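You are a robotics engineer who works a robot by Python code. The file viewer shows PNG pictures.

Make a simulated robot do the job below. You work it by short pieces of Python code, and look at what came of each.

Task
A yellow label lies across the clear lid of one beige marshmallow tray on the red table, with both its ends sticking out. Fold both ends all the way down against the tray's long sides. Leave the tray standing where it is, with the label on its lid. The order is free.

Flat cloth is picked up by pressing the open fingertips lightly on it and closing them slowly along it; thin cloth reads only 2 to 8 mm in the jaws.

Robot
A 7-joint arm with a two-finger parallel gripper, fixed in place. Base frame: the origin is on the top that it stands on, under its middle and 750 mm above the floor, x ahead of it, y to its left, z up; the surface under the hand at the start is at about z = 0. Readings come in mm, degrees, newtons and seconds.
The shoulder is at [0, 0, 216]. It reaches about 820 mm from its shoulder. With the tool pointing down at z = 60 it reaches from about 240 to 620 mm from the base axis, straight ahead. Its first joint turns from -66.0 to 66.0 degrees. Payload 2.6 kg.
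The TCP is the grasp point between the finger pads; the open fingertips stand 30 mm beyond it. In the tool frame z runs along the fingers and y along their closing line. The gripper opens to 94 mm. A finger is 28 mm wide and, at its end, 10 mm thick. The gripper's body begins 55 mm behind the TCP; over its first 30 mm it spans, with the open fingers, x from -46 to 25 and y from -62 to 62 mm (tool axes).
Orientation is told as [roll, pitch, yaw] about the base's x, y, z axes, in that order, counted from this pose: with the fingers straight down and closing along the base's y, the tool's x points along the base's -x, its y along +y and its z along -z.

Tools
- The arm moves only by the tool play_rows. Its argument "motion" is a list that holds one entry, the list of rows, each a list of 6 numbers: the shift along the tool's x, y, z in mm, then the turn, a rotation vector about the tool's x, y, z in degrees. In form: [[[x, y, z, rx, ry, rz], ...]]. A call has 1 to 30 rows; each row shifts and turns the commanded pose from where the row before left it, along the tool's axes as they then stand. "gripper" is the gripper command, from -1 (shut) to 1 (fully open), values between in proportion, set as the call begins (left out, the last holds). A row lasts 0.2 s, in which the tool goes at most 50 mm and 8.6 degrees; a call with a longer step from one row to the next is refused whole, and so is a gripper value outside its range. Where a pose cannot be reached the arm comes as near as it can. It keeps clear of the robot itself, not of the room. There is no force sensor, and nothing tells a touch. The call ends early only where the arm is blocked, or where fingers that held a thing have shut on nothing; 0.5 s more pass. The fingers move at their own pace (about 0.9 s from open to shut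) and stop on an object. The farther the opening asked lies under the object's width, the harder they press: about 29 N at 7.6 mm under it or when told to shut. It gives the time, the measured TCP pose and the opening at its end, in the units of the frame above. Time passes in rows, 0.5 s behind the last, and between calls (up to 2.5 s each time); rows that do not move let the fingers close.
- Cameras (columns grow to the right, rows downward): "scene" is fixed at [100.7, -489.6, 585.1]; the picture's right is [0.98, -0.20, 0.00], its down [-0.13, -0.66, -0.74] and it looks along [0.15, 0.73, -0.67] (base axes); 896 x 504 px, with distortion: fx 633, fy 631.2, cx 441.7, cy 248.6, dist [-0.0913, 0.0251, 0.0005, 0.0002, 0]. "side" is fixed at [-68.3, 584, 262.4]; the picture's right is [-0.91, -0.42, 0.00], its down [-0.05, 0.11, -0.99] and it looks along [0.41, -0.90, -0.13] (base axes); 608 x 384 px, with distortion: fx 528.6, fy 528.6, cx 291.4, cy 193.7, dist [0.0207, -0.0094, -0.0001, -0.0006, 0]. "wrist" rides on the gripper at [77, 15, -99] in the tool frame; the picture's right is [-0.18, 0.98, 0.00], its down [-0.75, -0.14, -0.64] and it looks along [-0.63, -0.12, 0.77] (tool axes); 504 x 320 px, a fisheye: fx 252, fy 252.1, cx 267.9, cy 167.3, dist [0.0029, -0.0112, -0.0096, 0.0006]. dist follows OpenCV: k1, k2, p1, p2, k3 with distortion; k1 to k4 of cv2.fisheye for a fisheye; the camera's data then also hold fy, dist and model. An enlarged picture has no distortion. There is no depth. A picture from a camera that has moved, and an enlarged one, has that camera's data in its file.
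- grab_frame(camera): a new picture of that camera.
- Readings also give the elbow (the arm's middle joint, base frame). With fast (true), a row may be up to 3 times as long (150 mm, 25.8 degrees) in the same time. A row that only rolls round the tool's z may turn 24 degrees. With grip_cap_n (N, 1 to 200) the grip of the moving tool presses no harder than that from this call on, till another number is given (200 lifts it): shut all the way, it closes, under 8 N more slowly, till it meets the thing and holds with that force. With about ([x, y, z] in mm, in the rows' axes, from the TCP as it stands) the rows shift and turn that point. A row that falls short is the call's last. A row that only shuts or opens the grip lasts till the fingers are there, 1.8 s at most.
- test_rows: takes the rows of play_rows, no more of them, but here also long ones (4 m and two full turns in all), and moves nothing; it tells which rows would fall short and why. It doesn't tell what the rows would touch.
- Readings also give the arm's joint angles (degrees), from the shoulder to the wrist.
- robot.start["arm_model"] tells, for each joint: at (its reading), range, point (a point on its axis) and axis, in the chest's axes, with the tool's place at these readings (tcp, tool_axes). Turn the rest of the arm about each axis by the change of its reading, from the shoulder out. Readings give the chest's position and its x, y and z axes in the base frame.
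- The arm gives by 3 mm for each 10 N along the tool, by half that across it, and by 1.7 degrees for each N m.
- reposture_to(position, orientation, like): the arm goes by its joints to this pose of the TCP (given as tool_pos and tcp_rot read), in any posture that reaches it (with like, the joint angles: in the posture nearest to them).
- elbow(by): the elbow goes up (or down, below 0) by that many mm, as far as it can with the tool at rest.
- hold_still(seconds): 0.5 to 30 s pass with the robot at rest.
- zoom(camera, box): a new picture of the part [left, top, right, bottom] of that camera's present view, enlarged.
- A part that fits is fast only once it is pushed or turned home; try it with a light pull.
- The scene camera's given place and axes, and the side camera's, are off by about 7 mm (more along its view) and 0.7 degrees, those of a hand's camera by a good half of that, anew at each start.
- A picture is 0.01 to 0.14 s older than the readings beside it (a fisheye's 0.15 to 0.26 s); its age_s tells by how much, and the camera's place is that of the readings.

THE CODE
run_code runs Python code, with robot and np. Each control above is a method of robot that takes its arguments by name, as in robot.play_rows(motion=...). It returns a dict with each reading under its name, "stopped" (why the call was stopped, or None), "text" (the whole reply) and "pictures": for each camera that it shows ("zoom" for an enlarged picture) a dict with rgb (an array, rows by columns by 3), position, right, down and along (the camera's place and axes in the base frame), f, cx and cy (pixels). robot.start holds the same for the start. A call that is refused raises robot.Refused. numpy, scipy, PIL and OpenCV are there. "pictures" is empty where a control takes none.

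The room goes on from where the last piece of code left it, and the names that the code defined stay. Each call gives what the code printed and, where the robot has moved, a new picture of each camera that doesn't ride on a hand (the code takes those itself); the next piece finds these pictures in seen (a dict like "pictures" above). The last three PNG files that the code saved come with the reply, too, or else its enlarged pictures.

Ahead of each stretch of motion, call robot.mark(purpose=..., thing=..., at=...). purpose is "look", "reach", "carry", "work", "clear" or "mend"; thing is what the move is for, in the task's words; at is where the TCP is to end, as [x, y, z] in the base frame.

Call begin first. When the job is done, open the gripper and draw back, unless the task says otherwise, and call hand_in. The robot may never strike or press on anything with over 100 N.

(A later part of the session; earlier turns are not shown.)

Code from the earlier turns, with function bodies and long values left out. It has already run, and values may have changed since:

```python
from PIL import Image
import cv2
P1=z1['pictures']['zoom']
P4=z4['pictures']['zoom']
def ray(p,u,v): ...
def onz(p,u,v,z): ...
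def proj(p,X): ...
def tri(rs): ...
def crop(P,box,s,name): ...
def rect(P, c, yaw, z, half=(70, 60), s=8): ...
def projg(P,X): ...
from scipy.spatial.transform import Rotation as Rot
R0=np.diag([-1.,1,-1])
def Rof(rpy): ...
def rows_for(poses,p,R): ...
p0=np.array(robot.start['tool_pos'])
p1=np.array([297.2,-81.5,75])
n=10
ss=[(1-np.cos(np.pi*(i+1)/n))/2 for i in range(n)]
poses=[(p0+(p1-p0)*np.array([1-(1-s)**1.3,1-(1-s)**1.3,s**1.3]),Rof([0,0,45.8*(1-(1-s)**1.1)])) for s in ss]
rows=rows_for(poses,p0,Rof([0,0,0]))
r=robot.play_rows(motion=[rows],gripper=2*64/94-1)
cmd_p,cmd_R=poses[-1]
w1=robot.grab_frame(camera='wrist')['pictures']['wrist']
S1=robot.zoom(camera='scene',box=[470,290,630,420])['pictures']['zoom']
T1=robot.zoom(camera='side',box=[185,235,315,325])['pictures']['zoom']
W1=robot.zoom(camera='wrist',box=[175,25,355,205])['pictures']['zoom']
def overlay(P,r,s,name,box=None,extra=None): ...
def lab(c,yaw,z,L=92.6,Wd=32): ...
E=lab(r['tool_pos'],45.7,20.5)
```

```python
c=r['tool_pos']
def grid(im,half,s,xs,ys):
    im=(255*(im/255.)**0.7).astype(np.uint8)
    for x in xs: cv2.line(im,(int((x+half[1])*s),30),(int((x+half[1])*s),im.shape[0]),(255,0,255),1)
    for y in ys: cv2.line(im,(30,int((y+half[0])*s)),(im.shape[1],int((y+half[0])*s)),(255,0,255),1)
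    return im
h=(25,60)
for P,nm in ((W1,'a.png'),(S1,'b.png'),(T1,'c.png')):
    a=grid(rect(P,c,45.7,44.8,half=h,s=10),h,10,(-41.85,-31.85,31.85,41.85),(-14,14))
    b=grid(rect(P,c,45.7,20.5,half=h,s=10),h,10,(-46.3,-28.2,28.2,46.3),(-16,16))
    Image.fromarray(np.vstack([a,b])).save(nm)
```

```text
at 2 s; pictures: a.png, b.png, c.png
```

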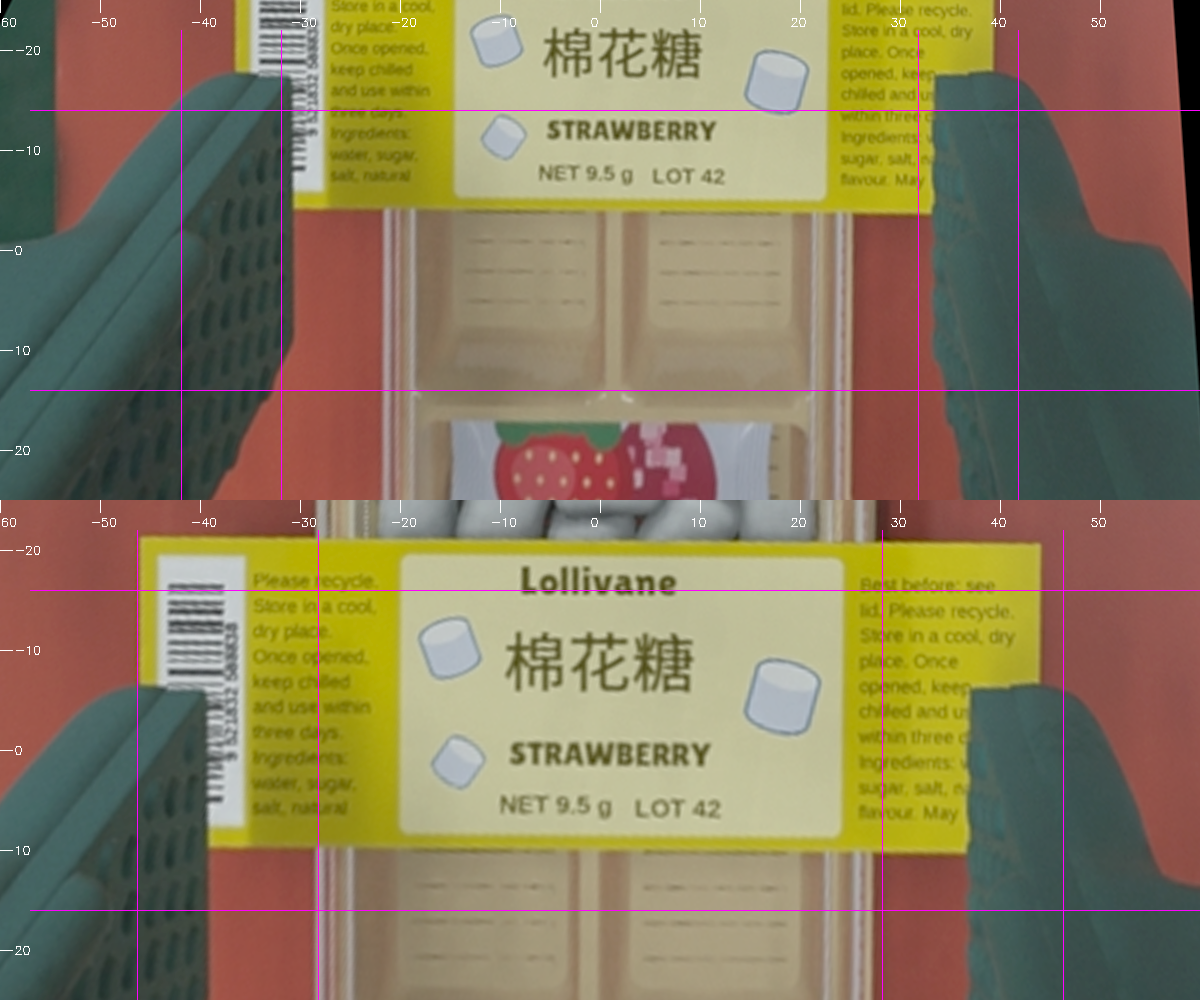

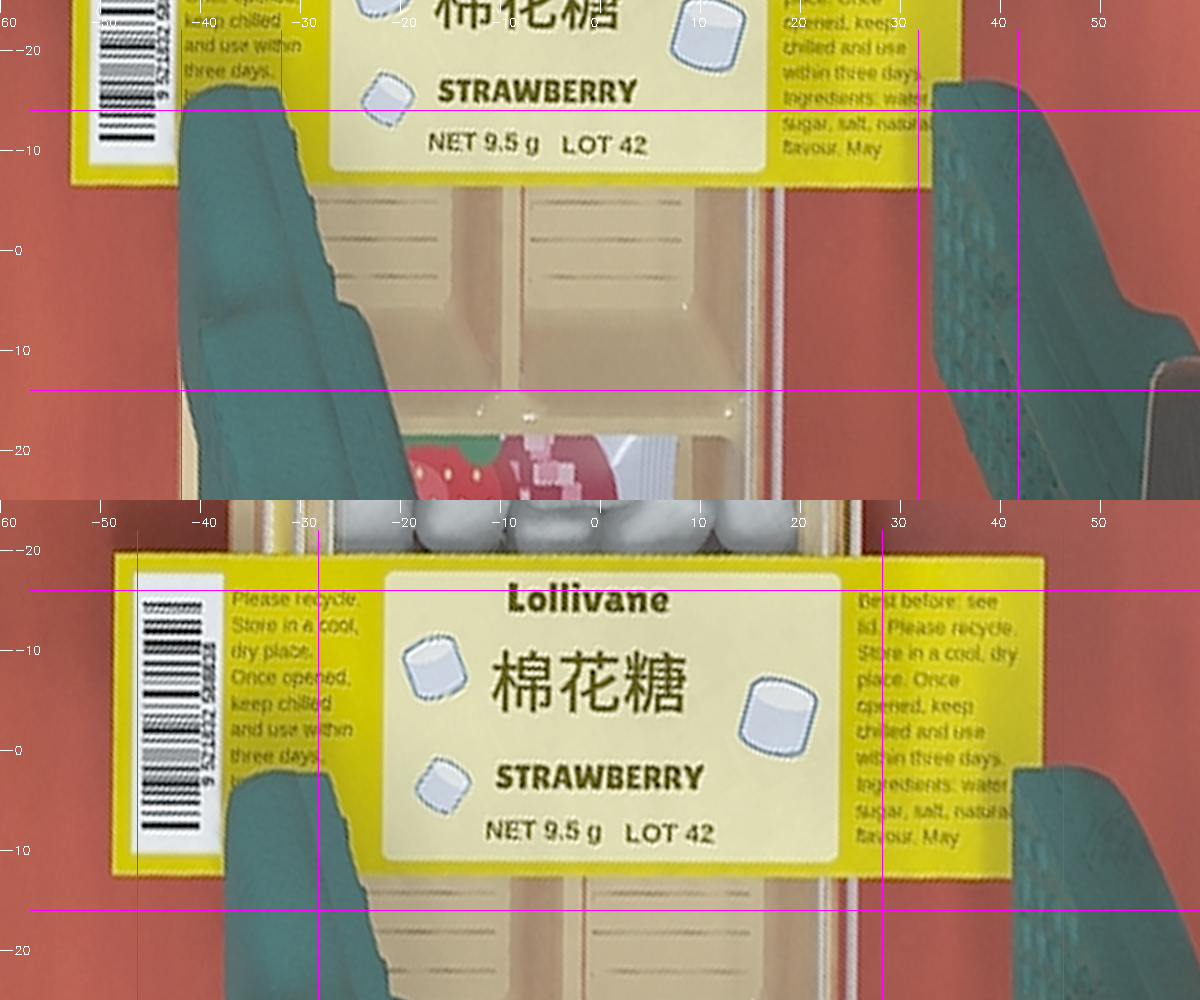

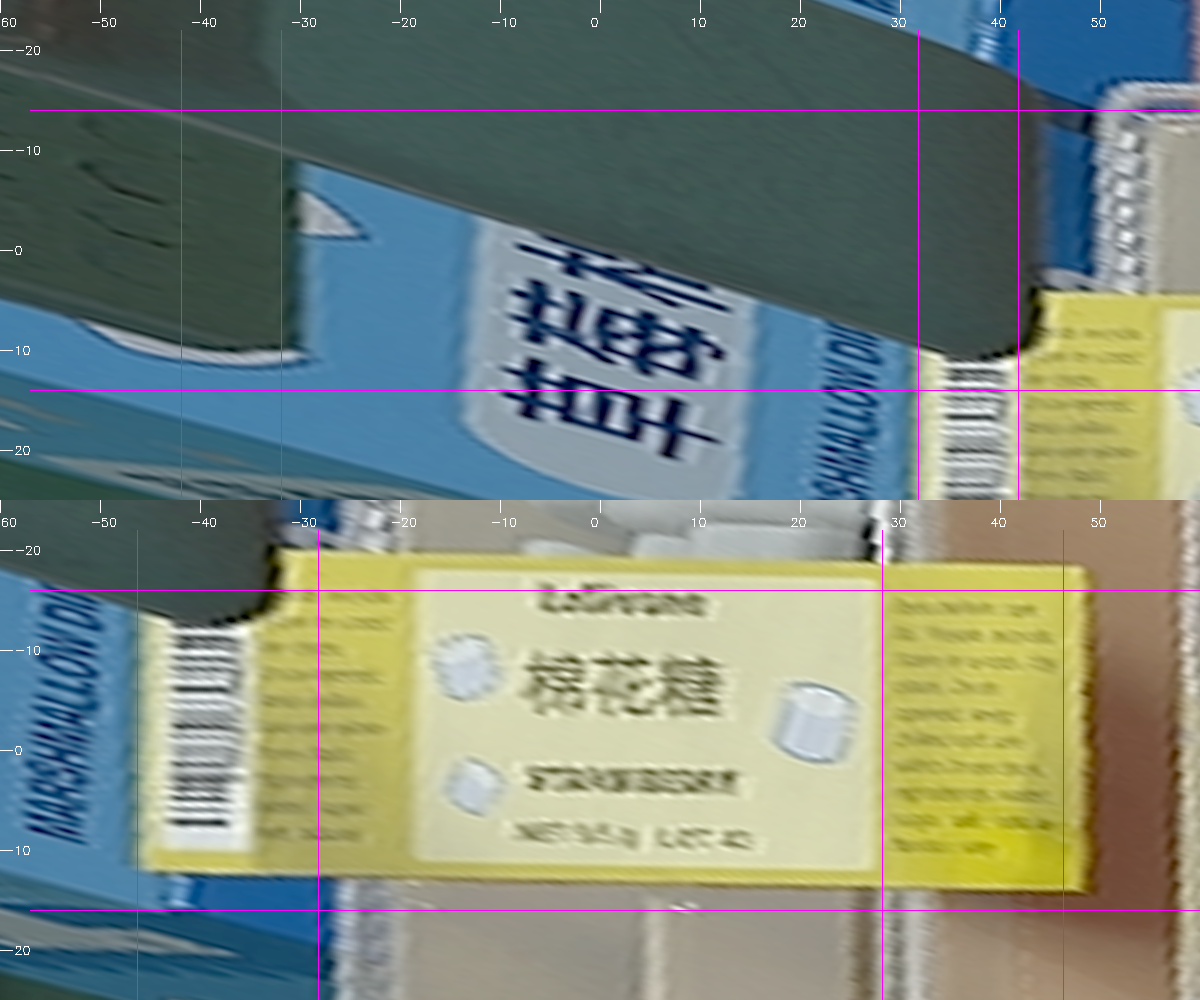

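```python
Rn=Rof([0,0,45.4])
tgt=cmd_p+cmd_R@np.array([0.5,-2.3,0])
zs=[72,66,59,54,51,48,45]
fr=[0.25,0.7,1,1,1,1,1]
poses=[(np.r_[(cmd_p+(tgt-cmd_p)*f)[:2],z],Rof([0,0,45.8-0.4*f])) for z,f in zip(zs,fr)]
rows=rows_for(poses,cmd_p,cmd_R)
robot.mark(purpose='work',thing='both ends of the yellow label',at=[float(tgt[0]),float(tgt[1]),34.])
r=robot.play_rows(motion=[rows]);print(r['text'])
cmd_p,cmd_R=poses[-1]
def looks():
    W=robot.zoom(camera='wrist',box=[175,45,355,225])['pictures']['zoom']
    S=robot.zoom(camera='scene',box=[480,315,610,415])['pictures']['zoom']
    T=robot.zoom(camera='side',box=[195,260,305,330])['pictures']['zoom']
    g=lambda a:Image.fromarray((255*(a/255.)**0.75).astype(np.uint8))
    g(W['rgb']).resize((1008,1008),Image.BICUBIC).save('a.png');g(S['rgb']).save('b.png');g(T['rgb']).resize((1216,768),Image.BICUBIC).save('c.png')
    return W,S,T
W2,S2,T2=looks()
```

```text
time_s: 4.2
tool_pos: [298.0, -84.5, 45.1]
tcp_rot: [0.0, 0.1, 45.5]
width: 63.7
joint angles: [9.3, 19.5, -7.1, 130.2, -4.5, 35.4, -74.4]
elbow: [127.8, -21.8, 497.9]
joints allow a turn about the tool's z of: [360.0, -130.0]
chest position: [0.6, -0.8, 216.5]
chest axes: [[1.0, 0.0, 0.0], [0.0, 1.0, 0.0], [0.0, 0.0, 1.0]]
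at 4 s; pictures: scene, side, a.png, b.png, c.png
```

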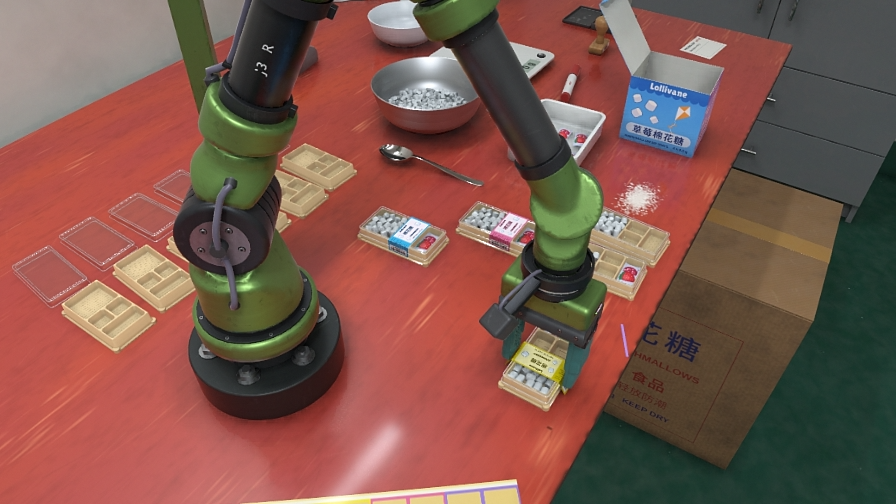

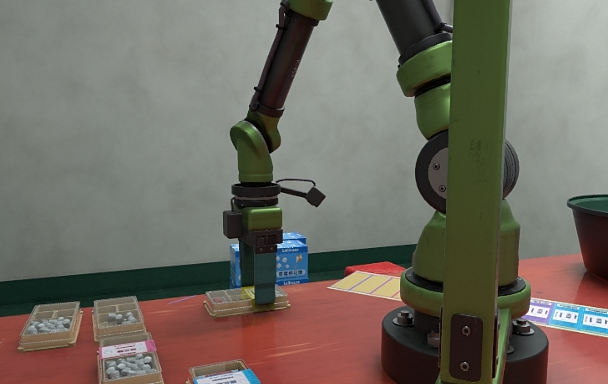

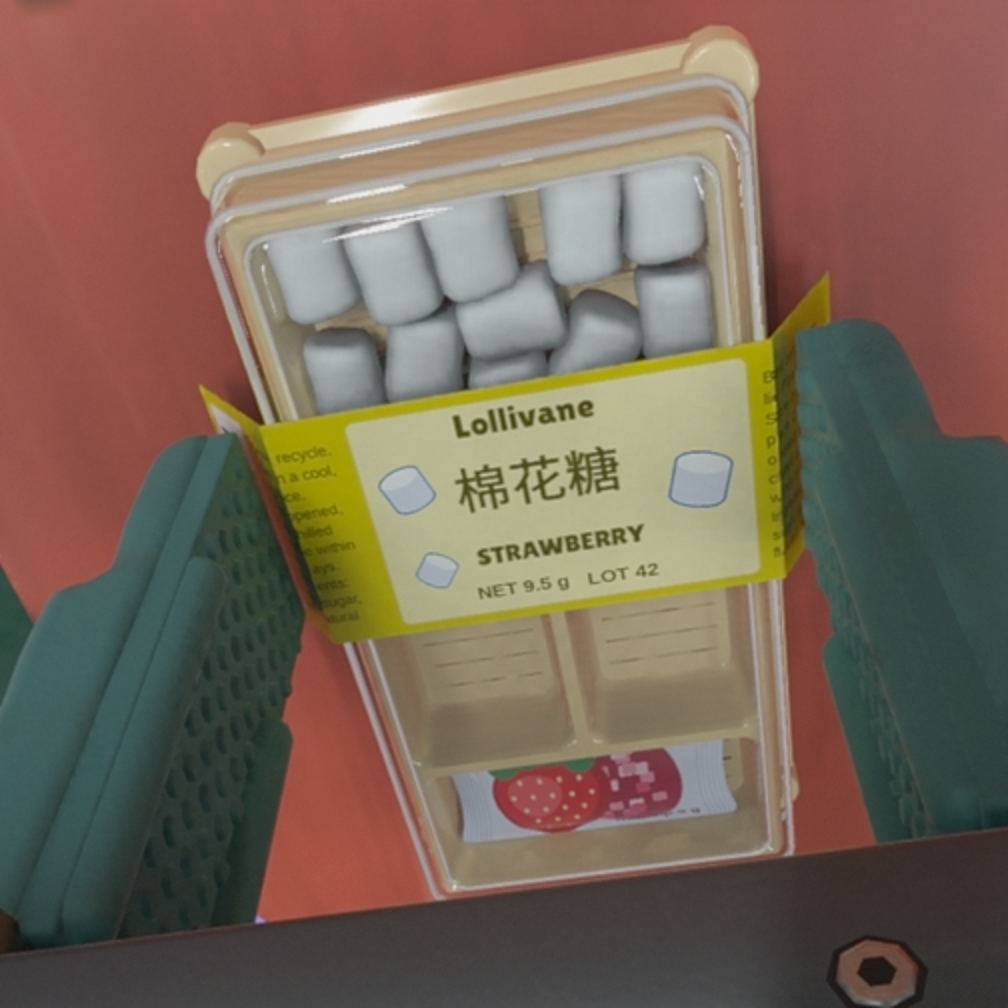

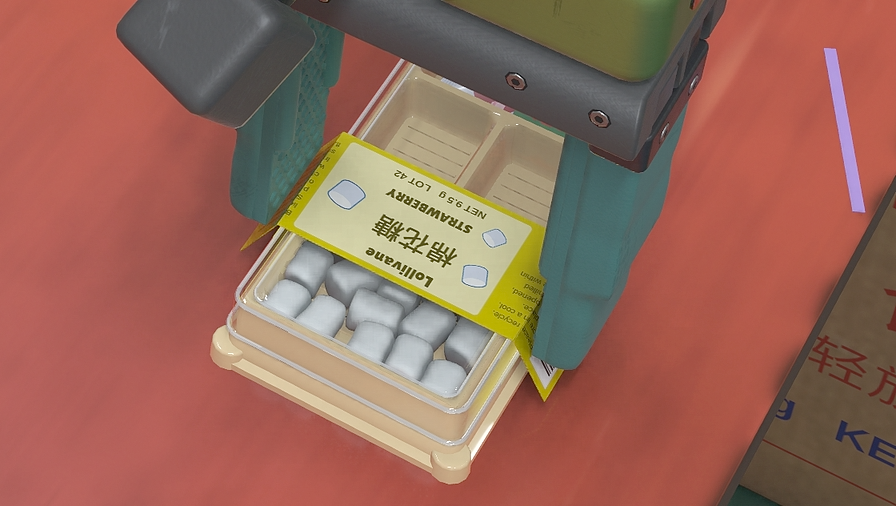

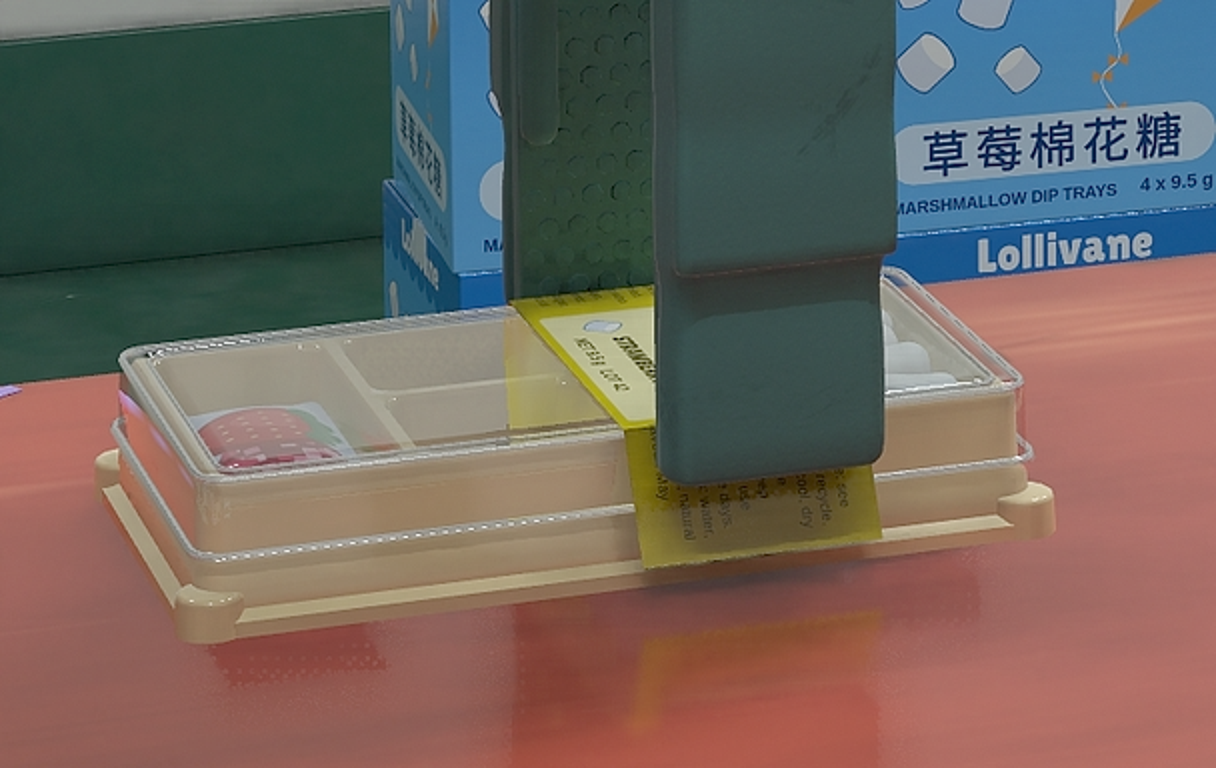

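```python
poses=[(np.r_[cmd_p[:2],z],cmd_R) for z in (42,39,36,34.5)]
rows=rows_for(poses,cmd_p,cmd_R)
robot.mark(purpose='work',thing='both ends of the yellow label',at=[float(v) for v in poses[-1][0]])
r=robot.play_rows(motion=[rows]);print(r['text'])
cmd_p,cmd_R=poses[-1]
if r['stopped'] is None and r['tool_pos'][2]<36:
    r=robot.play_rows(motion=[[[0,0,0,0,0,0]]*5],gripper=2*48/94-1,grip_cap_n=10);print(r['text'])
W3,S3,T3=looks()
```

```text
time_s: 5.4
tool_pos: [298.8, -83.7, 35.2]
tcp_rot: [0.0, 0.1, 45.5]
width: 63.7
joint angles: [9.7, 21.4, -6.6, 130.4, -3.5, 32.9, -74.2]
elbow: [137.8, -26.2, 493.7]
joints allow a turn about the tool's z of: [360.0, -140.0]
chest position: [0.6, -0.8, 216.5]
chest axes: [[1.0, 0.0, 0.0], [0.0, 1.0, 0.0], [0.0, 0.0, 1.0]]
time_s: 7.2
tool_pos: [298.7, -83.7, 35.1]
tcp_rot: [0.0, 0.1, 45.5]
width: 57.9
joint angles: [9.7, 21.4, -6.6, 130.5, -3.4, 32.9, -74.2]
elbow: [137.8, -26.2, 493.7]
joints allow a turn about the tool's z of: [360.0, -140.0]
chest position: [0.6, -0.8, 216.5]
chest axes: [[1.0, 0.0, 0.0], [0.0, 1.0, 0.0], [0.0, 0.0, 1.0]]
at 7 s; pictures: scene, side, a.png, b.png, c.png
```

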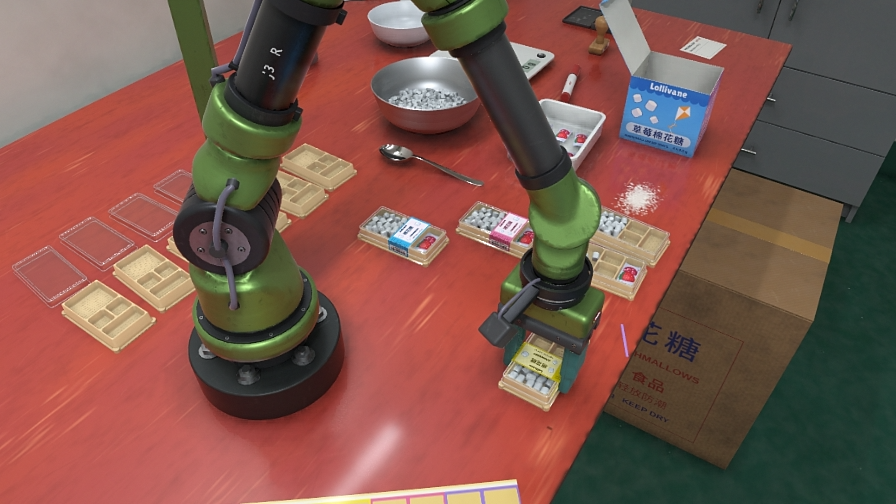

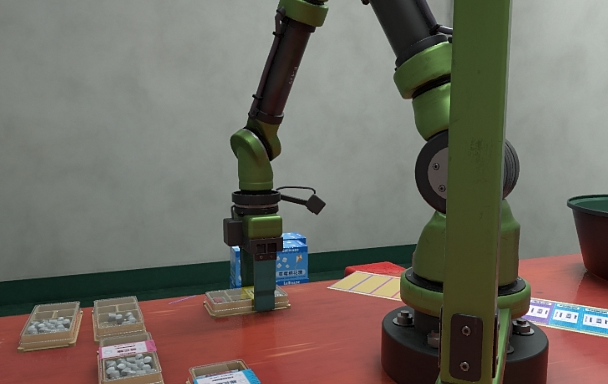

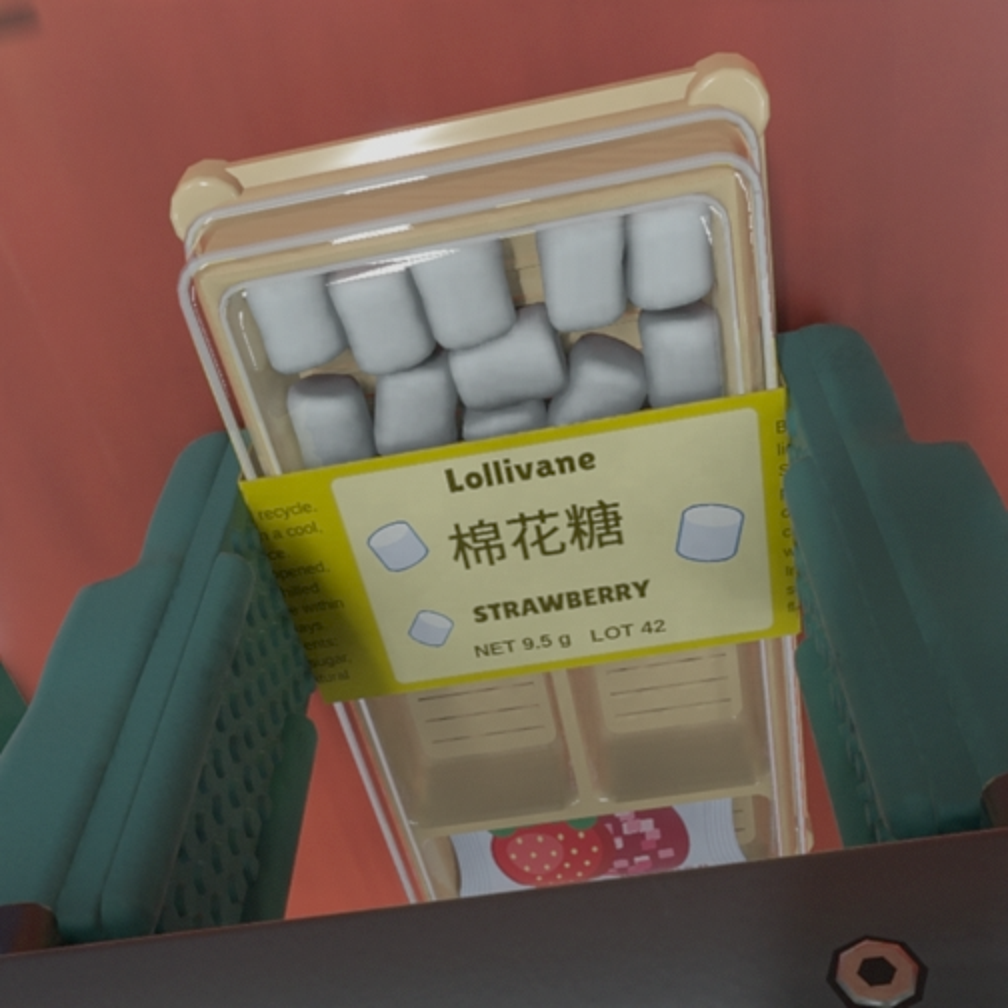

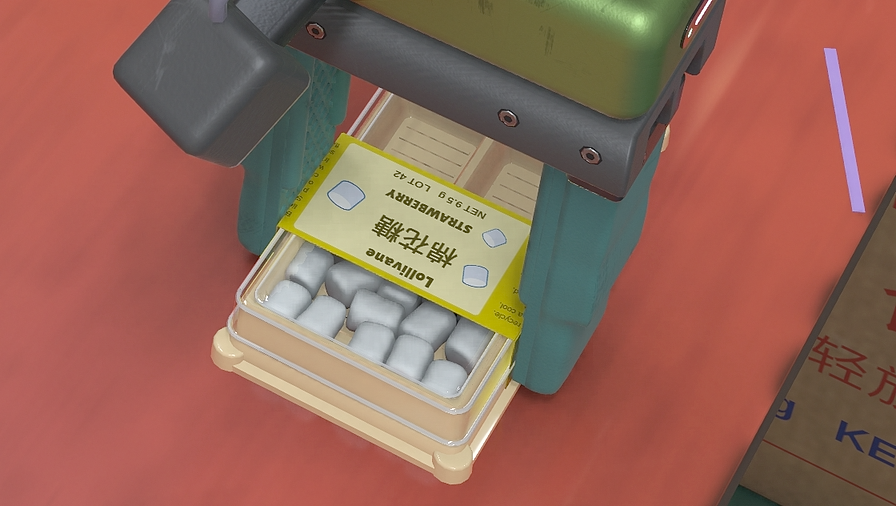

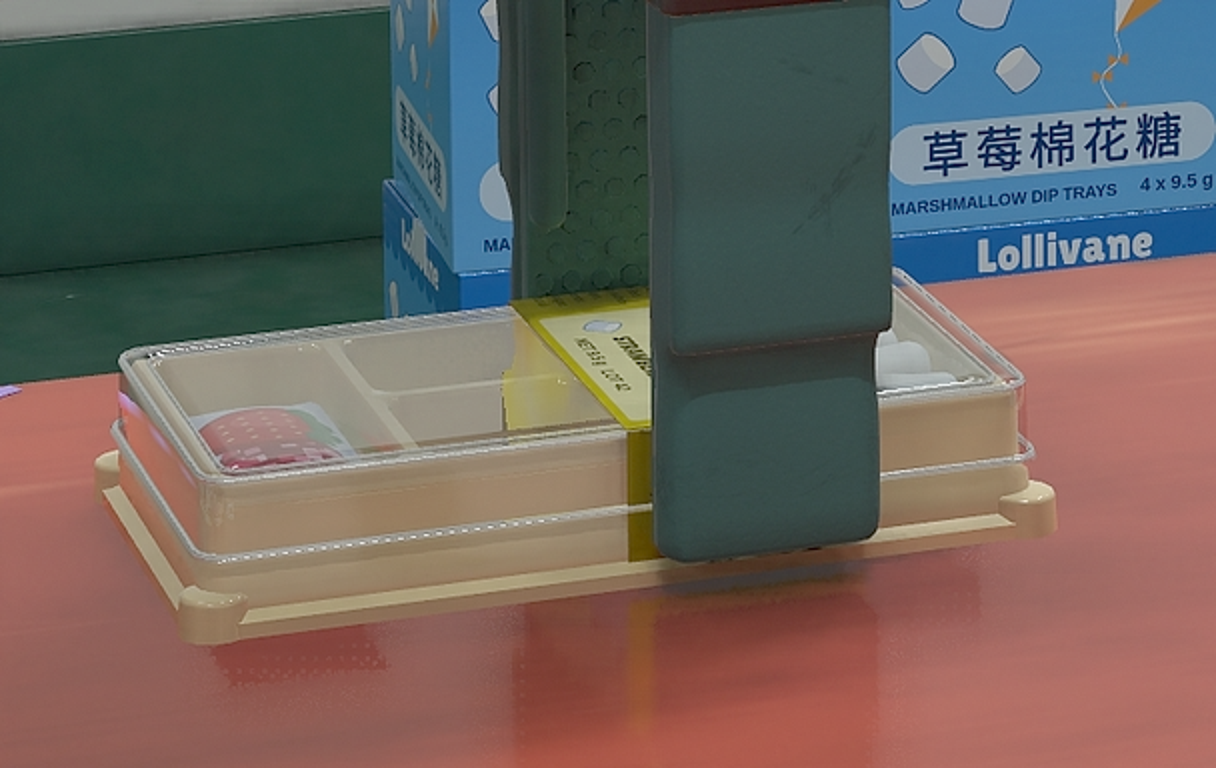

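```python
robot.mark(purpose='clear',thing='marshmallow tray with the folded yellow label',at=[float(cmd_p[0]),float(cmd_p[1]),150.])
r=robot.play_rows(motion=[[[0,0,0,0,0,0]]],gripper=1);print(r['text'])
W4,S4,T4=looks()
```

```text
time_s: 8.0
tool_pos: [298.7, -83.6, 35.1]
tcp_rot: [0.0, 0.1, 45.5]
width: 94.1
joint angles: [9.7, 21.4, -6.6, 130.5, -3.4, 32.9, -74.2]
elbow: [137.8, -26.2, 493.7]
joints allow a turn about the tool's z of: [360.0, -140.0]
chest position: [0.6, -0.8, 216.5]
chest axes: [[1.0, 0.0, 0.0], [0.0, 1.0, 0.0], [0.0, 0.0, 1.0]]
at 8 s; pictures: scene, side, a.png, b.png, c.png
```

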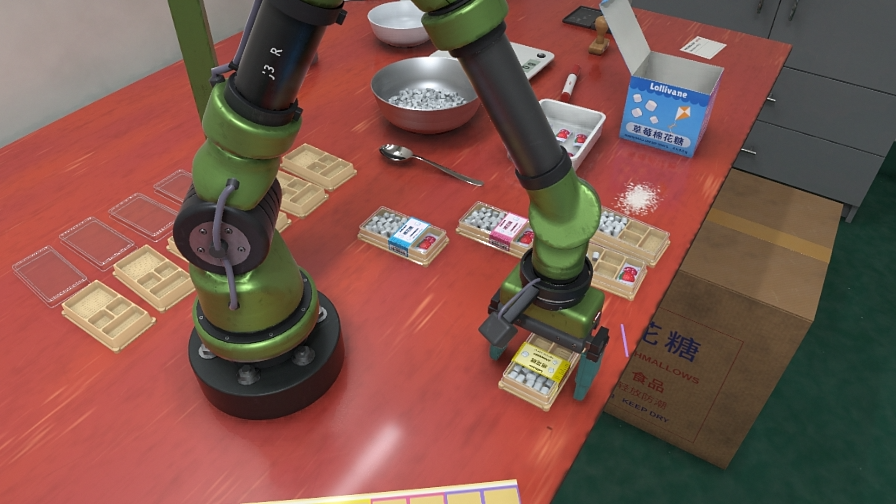

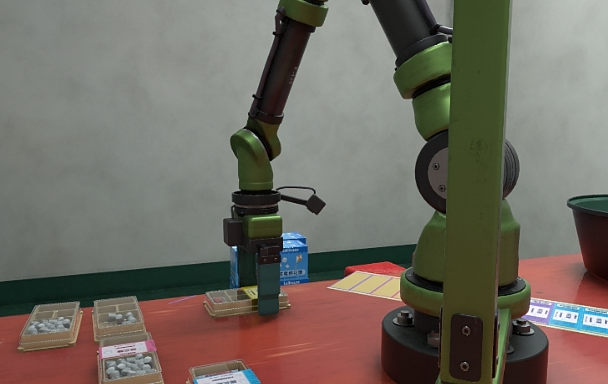

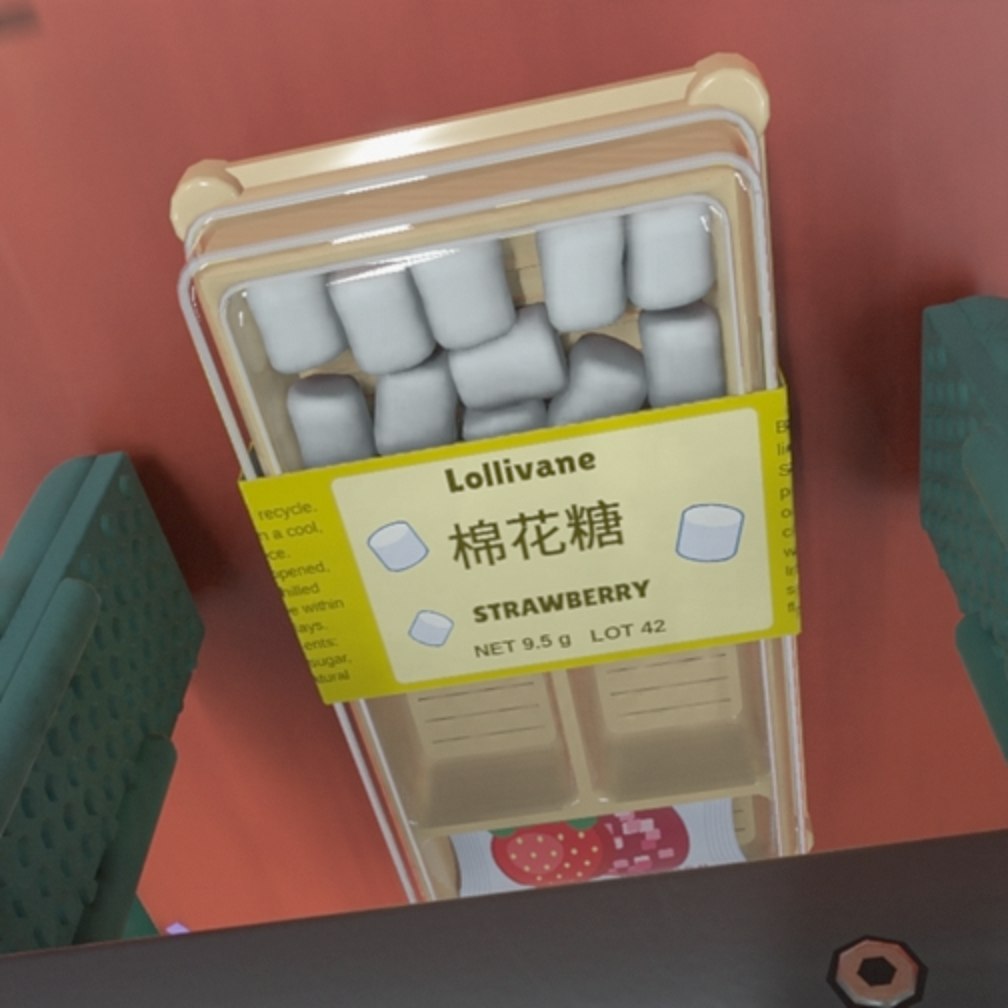

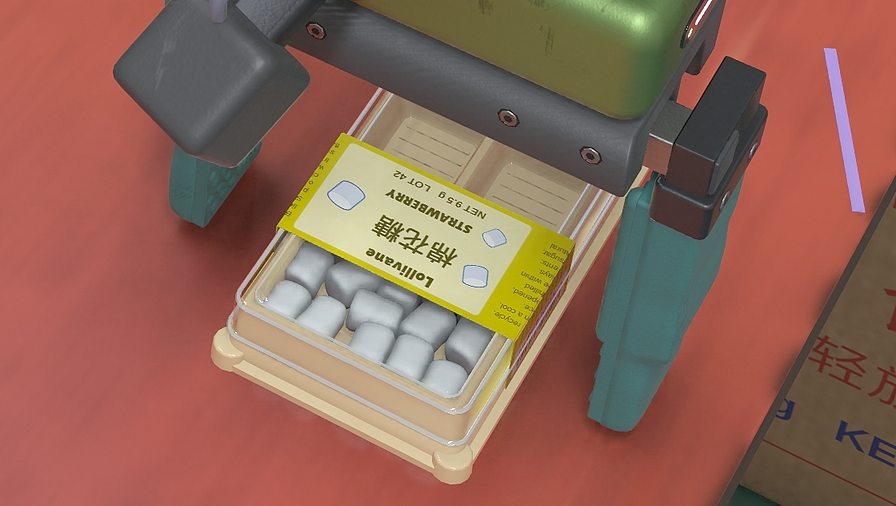

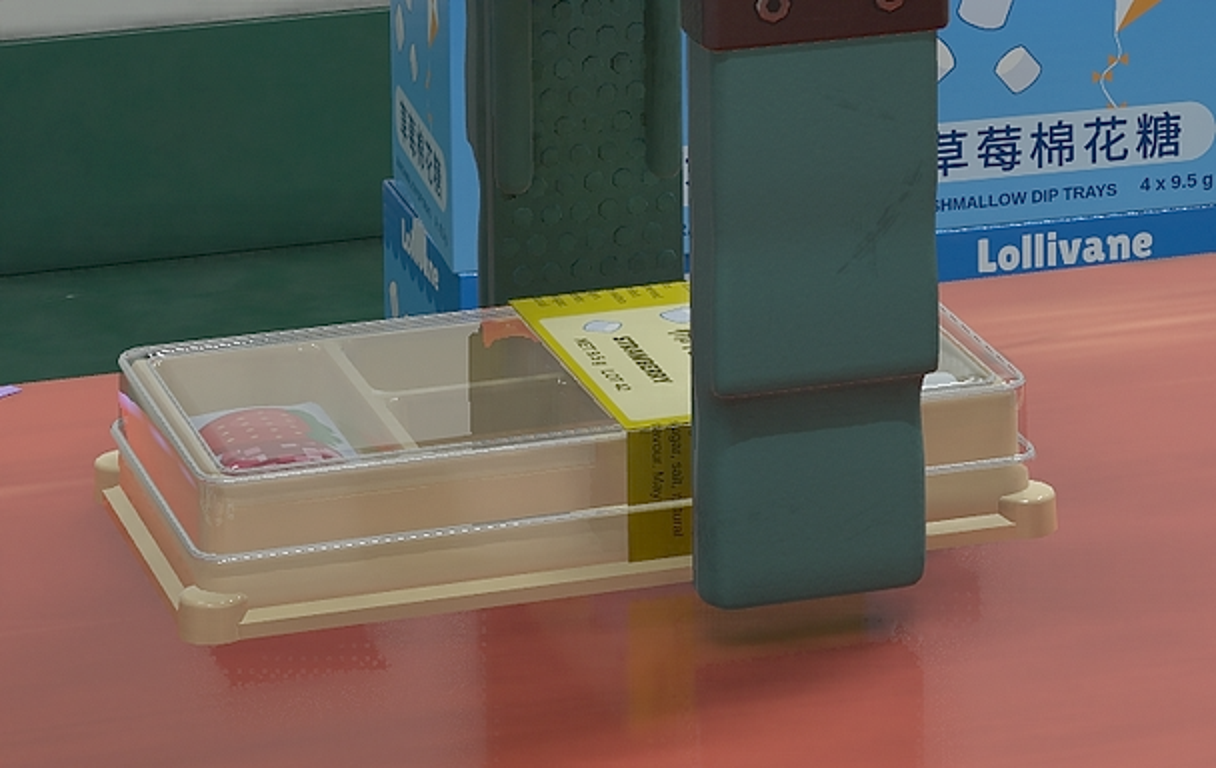

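```python
poses=[(np.r_[cmd_p[:2],z],cmd_R) for z in (42,60,88,118,140,150)]
rows=rows_for(poses,cmd_p,cmd_R)
robot.mark(purpose='clear',thing='marshmallow tray with the folded yellow label',at=[float(v) for v in poses[-1][0]])
r=robot.play_rows(motion=[rows]);print(r['text'])
cmd_p,cmd_R=poses[-1]
W5,S5,T5=looks()
```

```text
time_s: 9.5
tool_pos: [298.5, -84.3, 152.5]
tcp_rot: [0.0, 0.0, 45.5]
width: 94.1
joint angles: [8.0, 4.2, -8.0, 124.5, -15.4, 60.1, -78.0]
elbow: [49.0, -9.6, 524.1]
joints allow a turn about the tool's z of: [250.0, -90.0]
chest position: [0.6, -0.8, 216.5]
chest axes: [[1.0, 0.0, 0.0], [0.0, 1.0, 0.0], [0.0, 0.0, 1.0]]
at 10 s; pictures: scene, side, a.png, b.png, c.png
```

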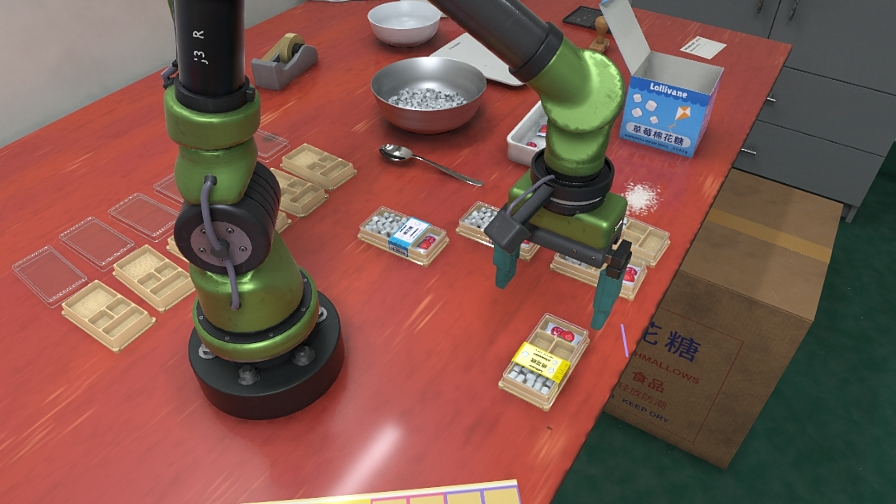

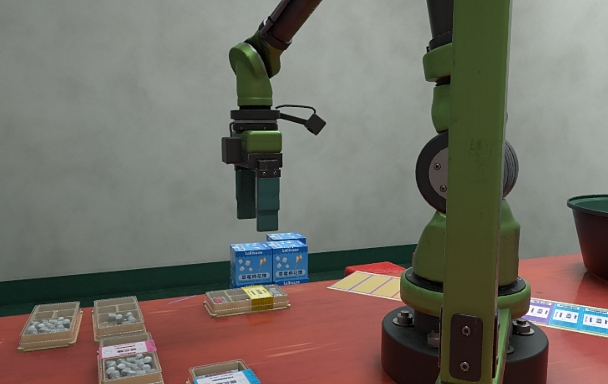

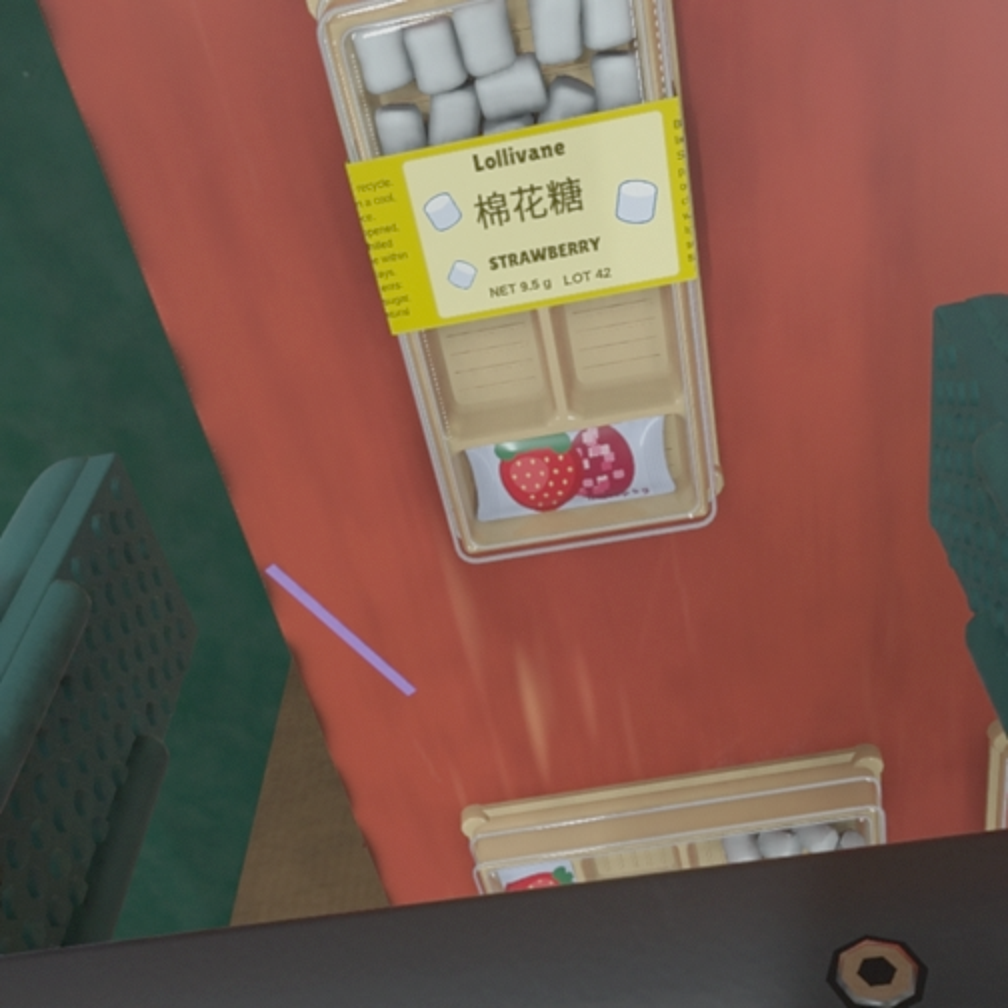

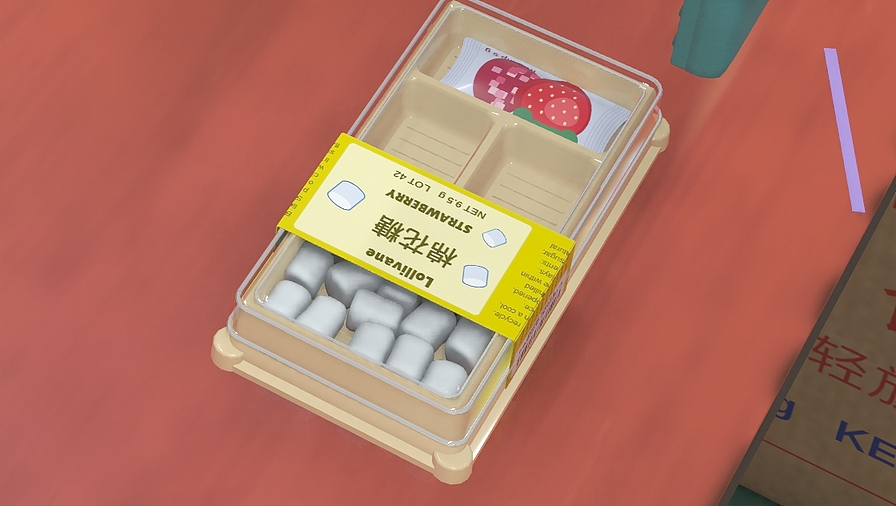

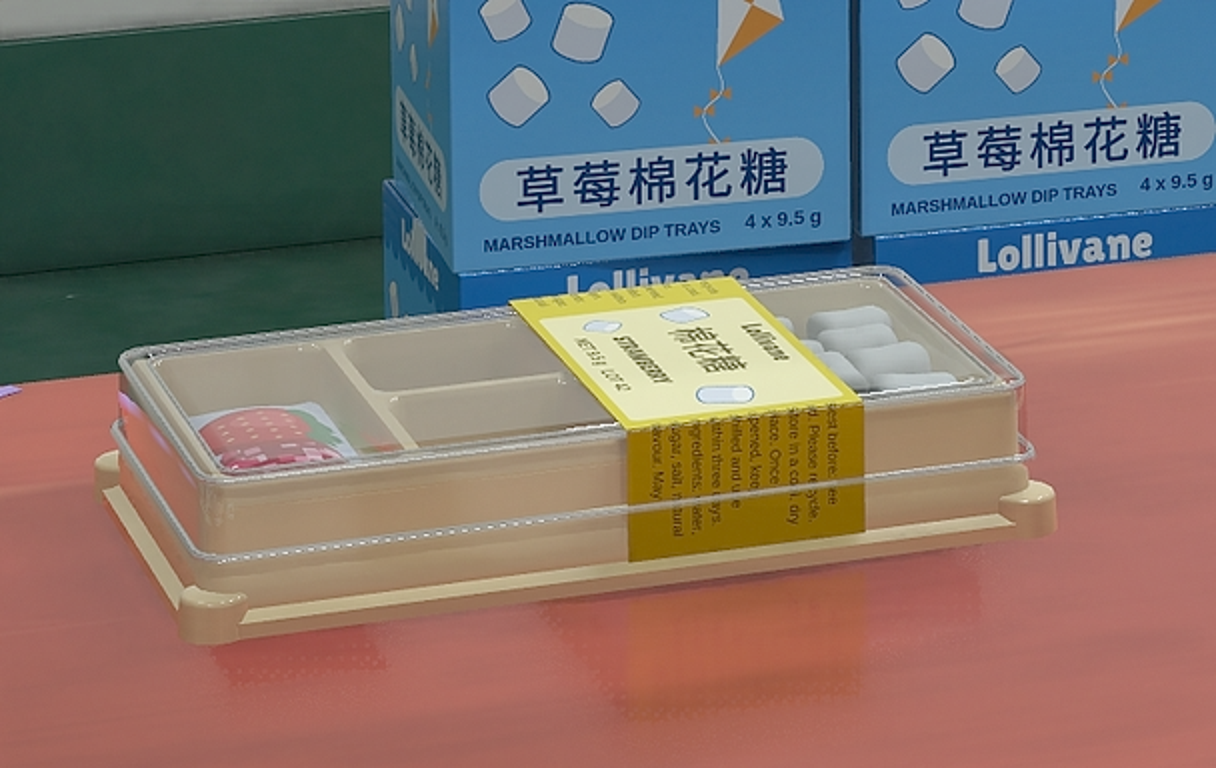

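Request:
hand_in()

```text
Handed in.
```

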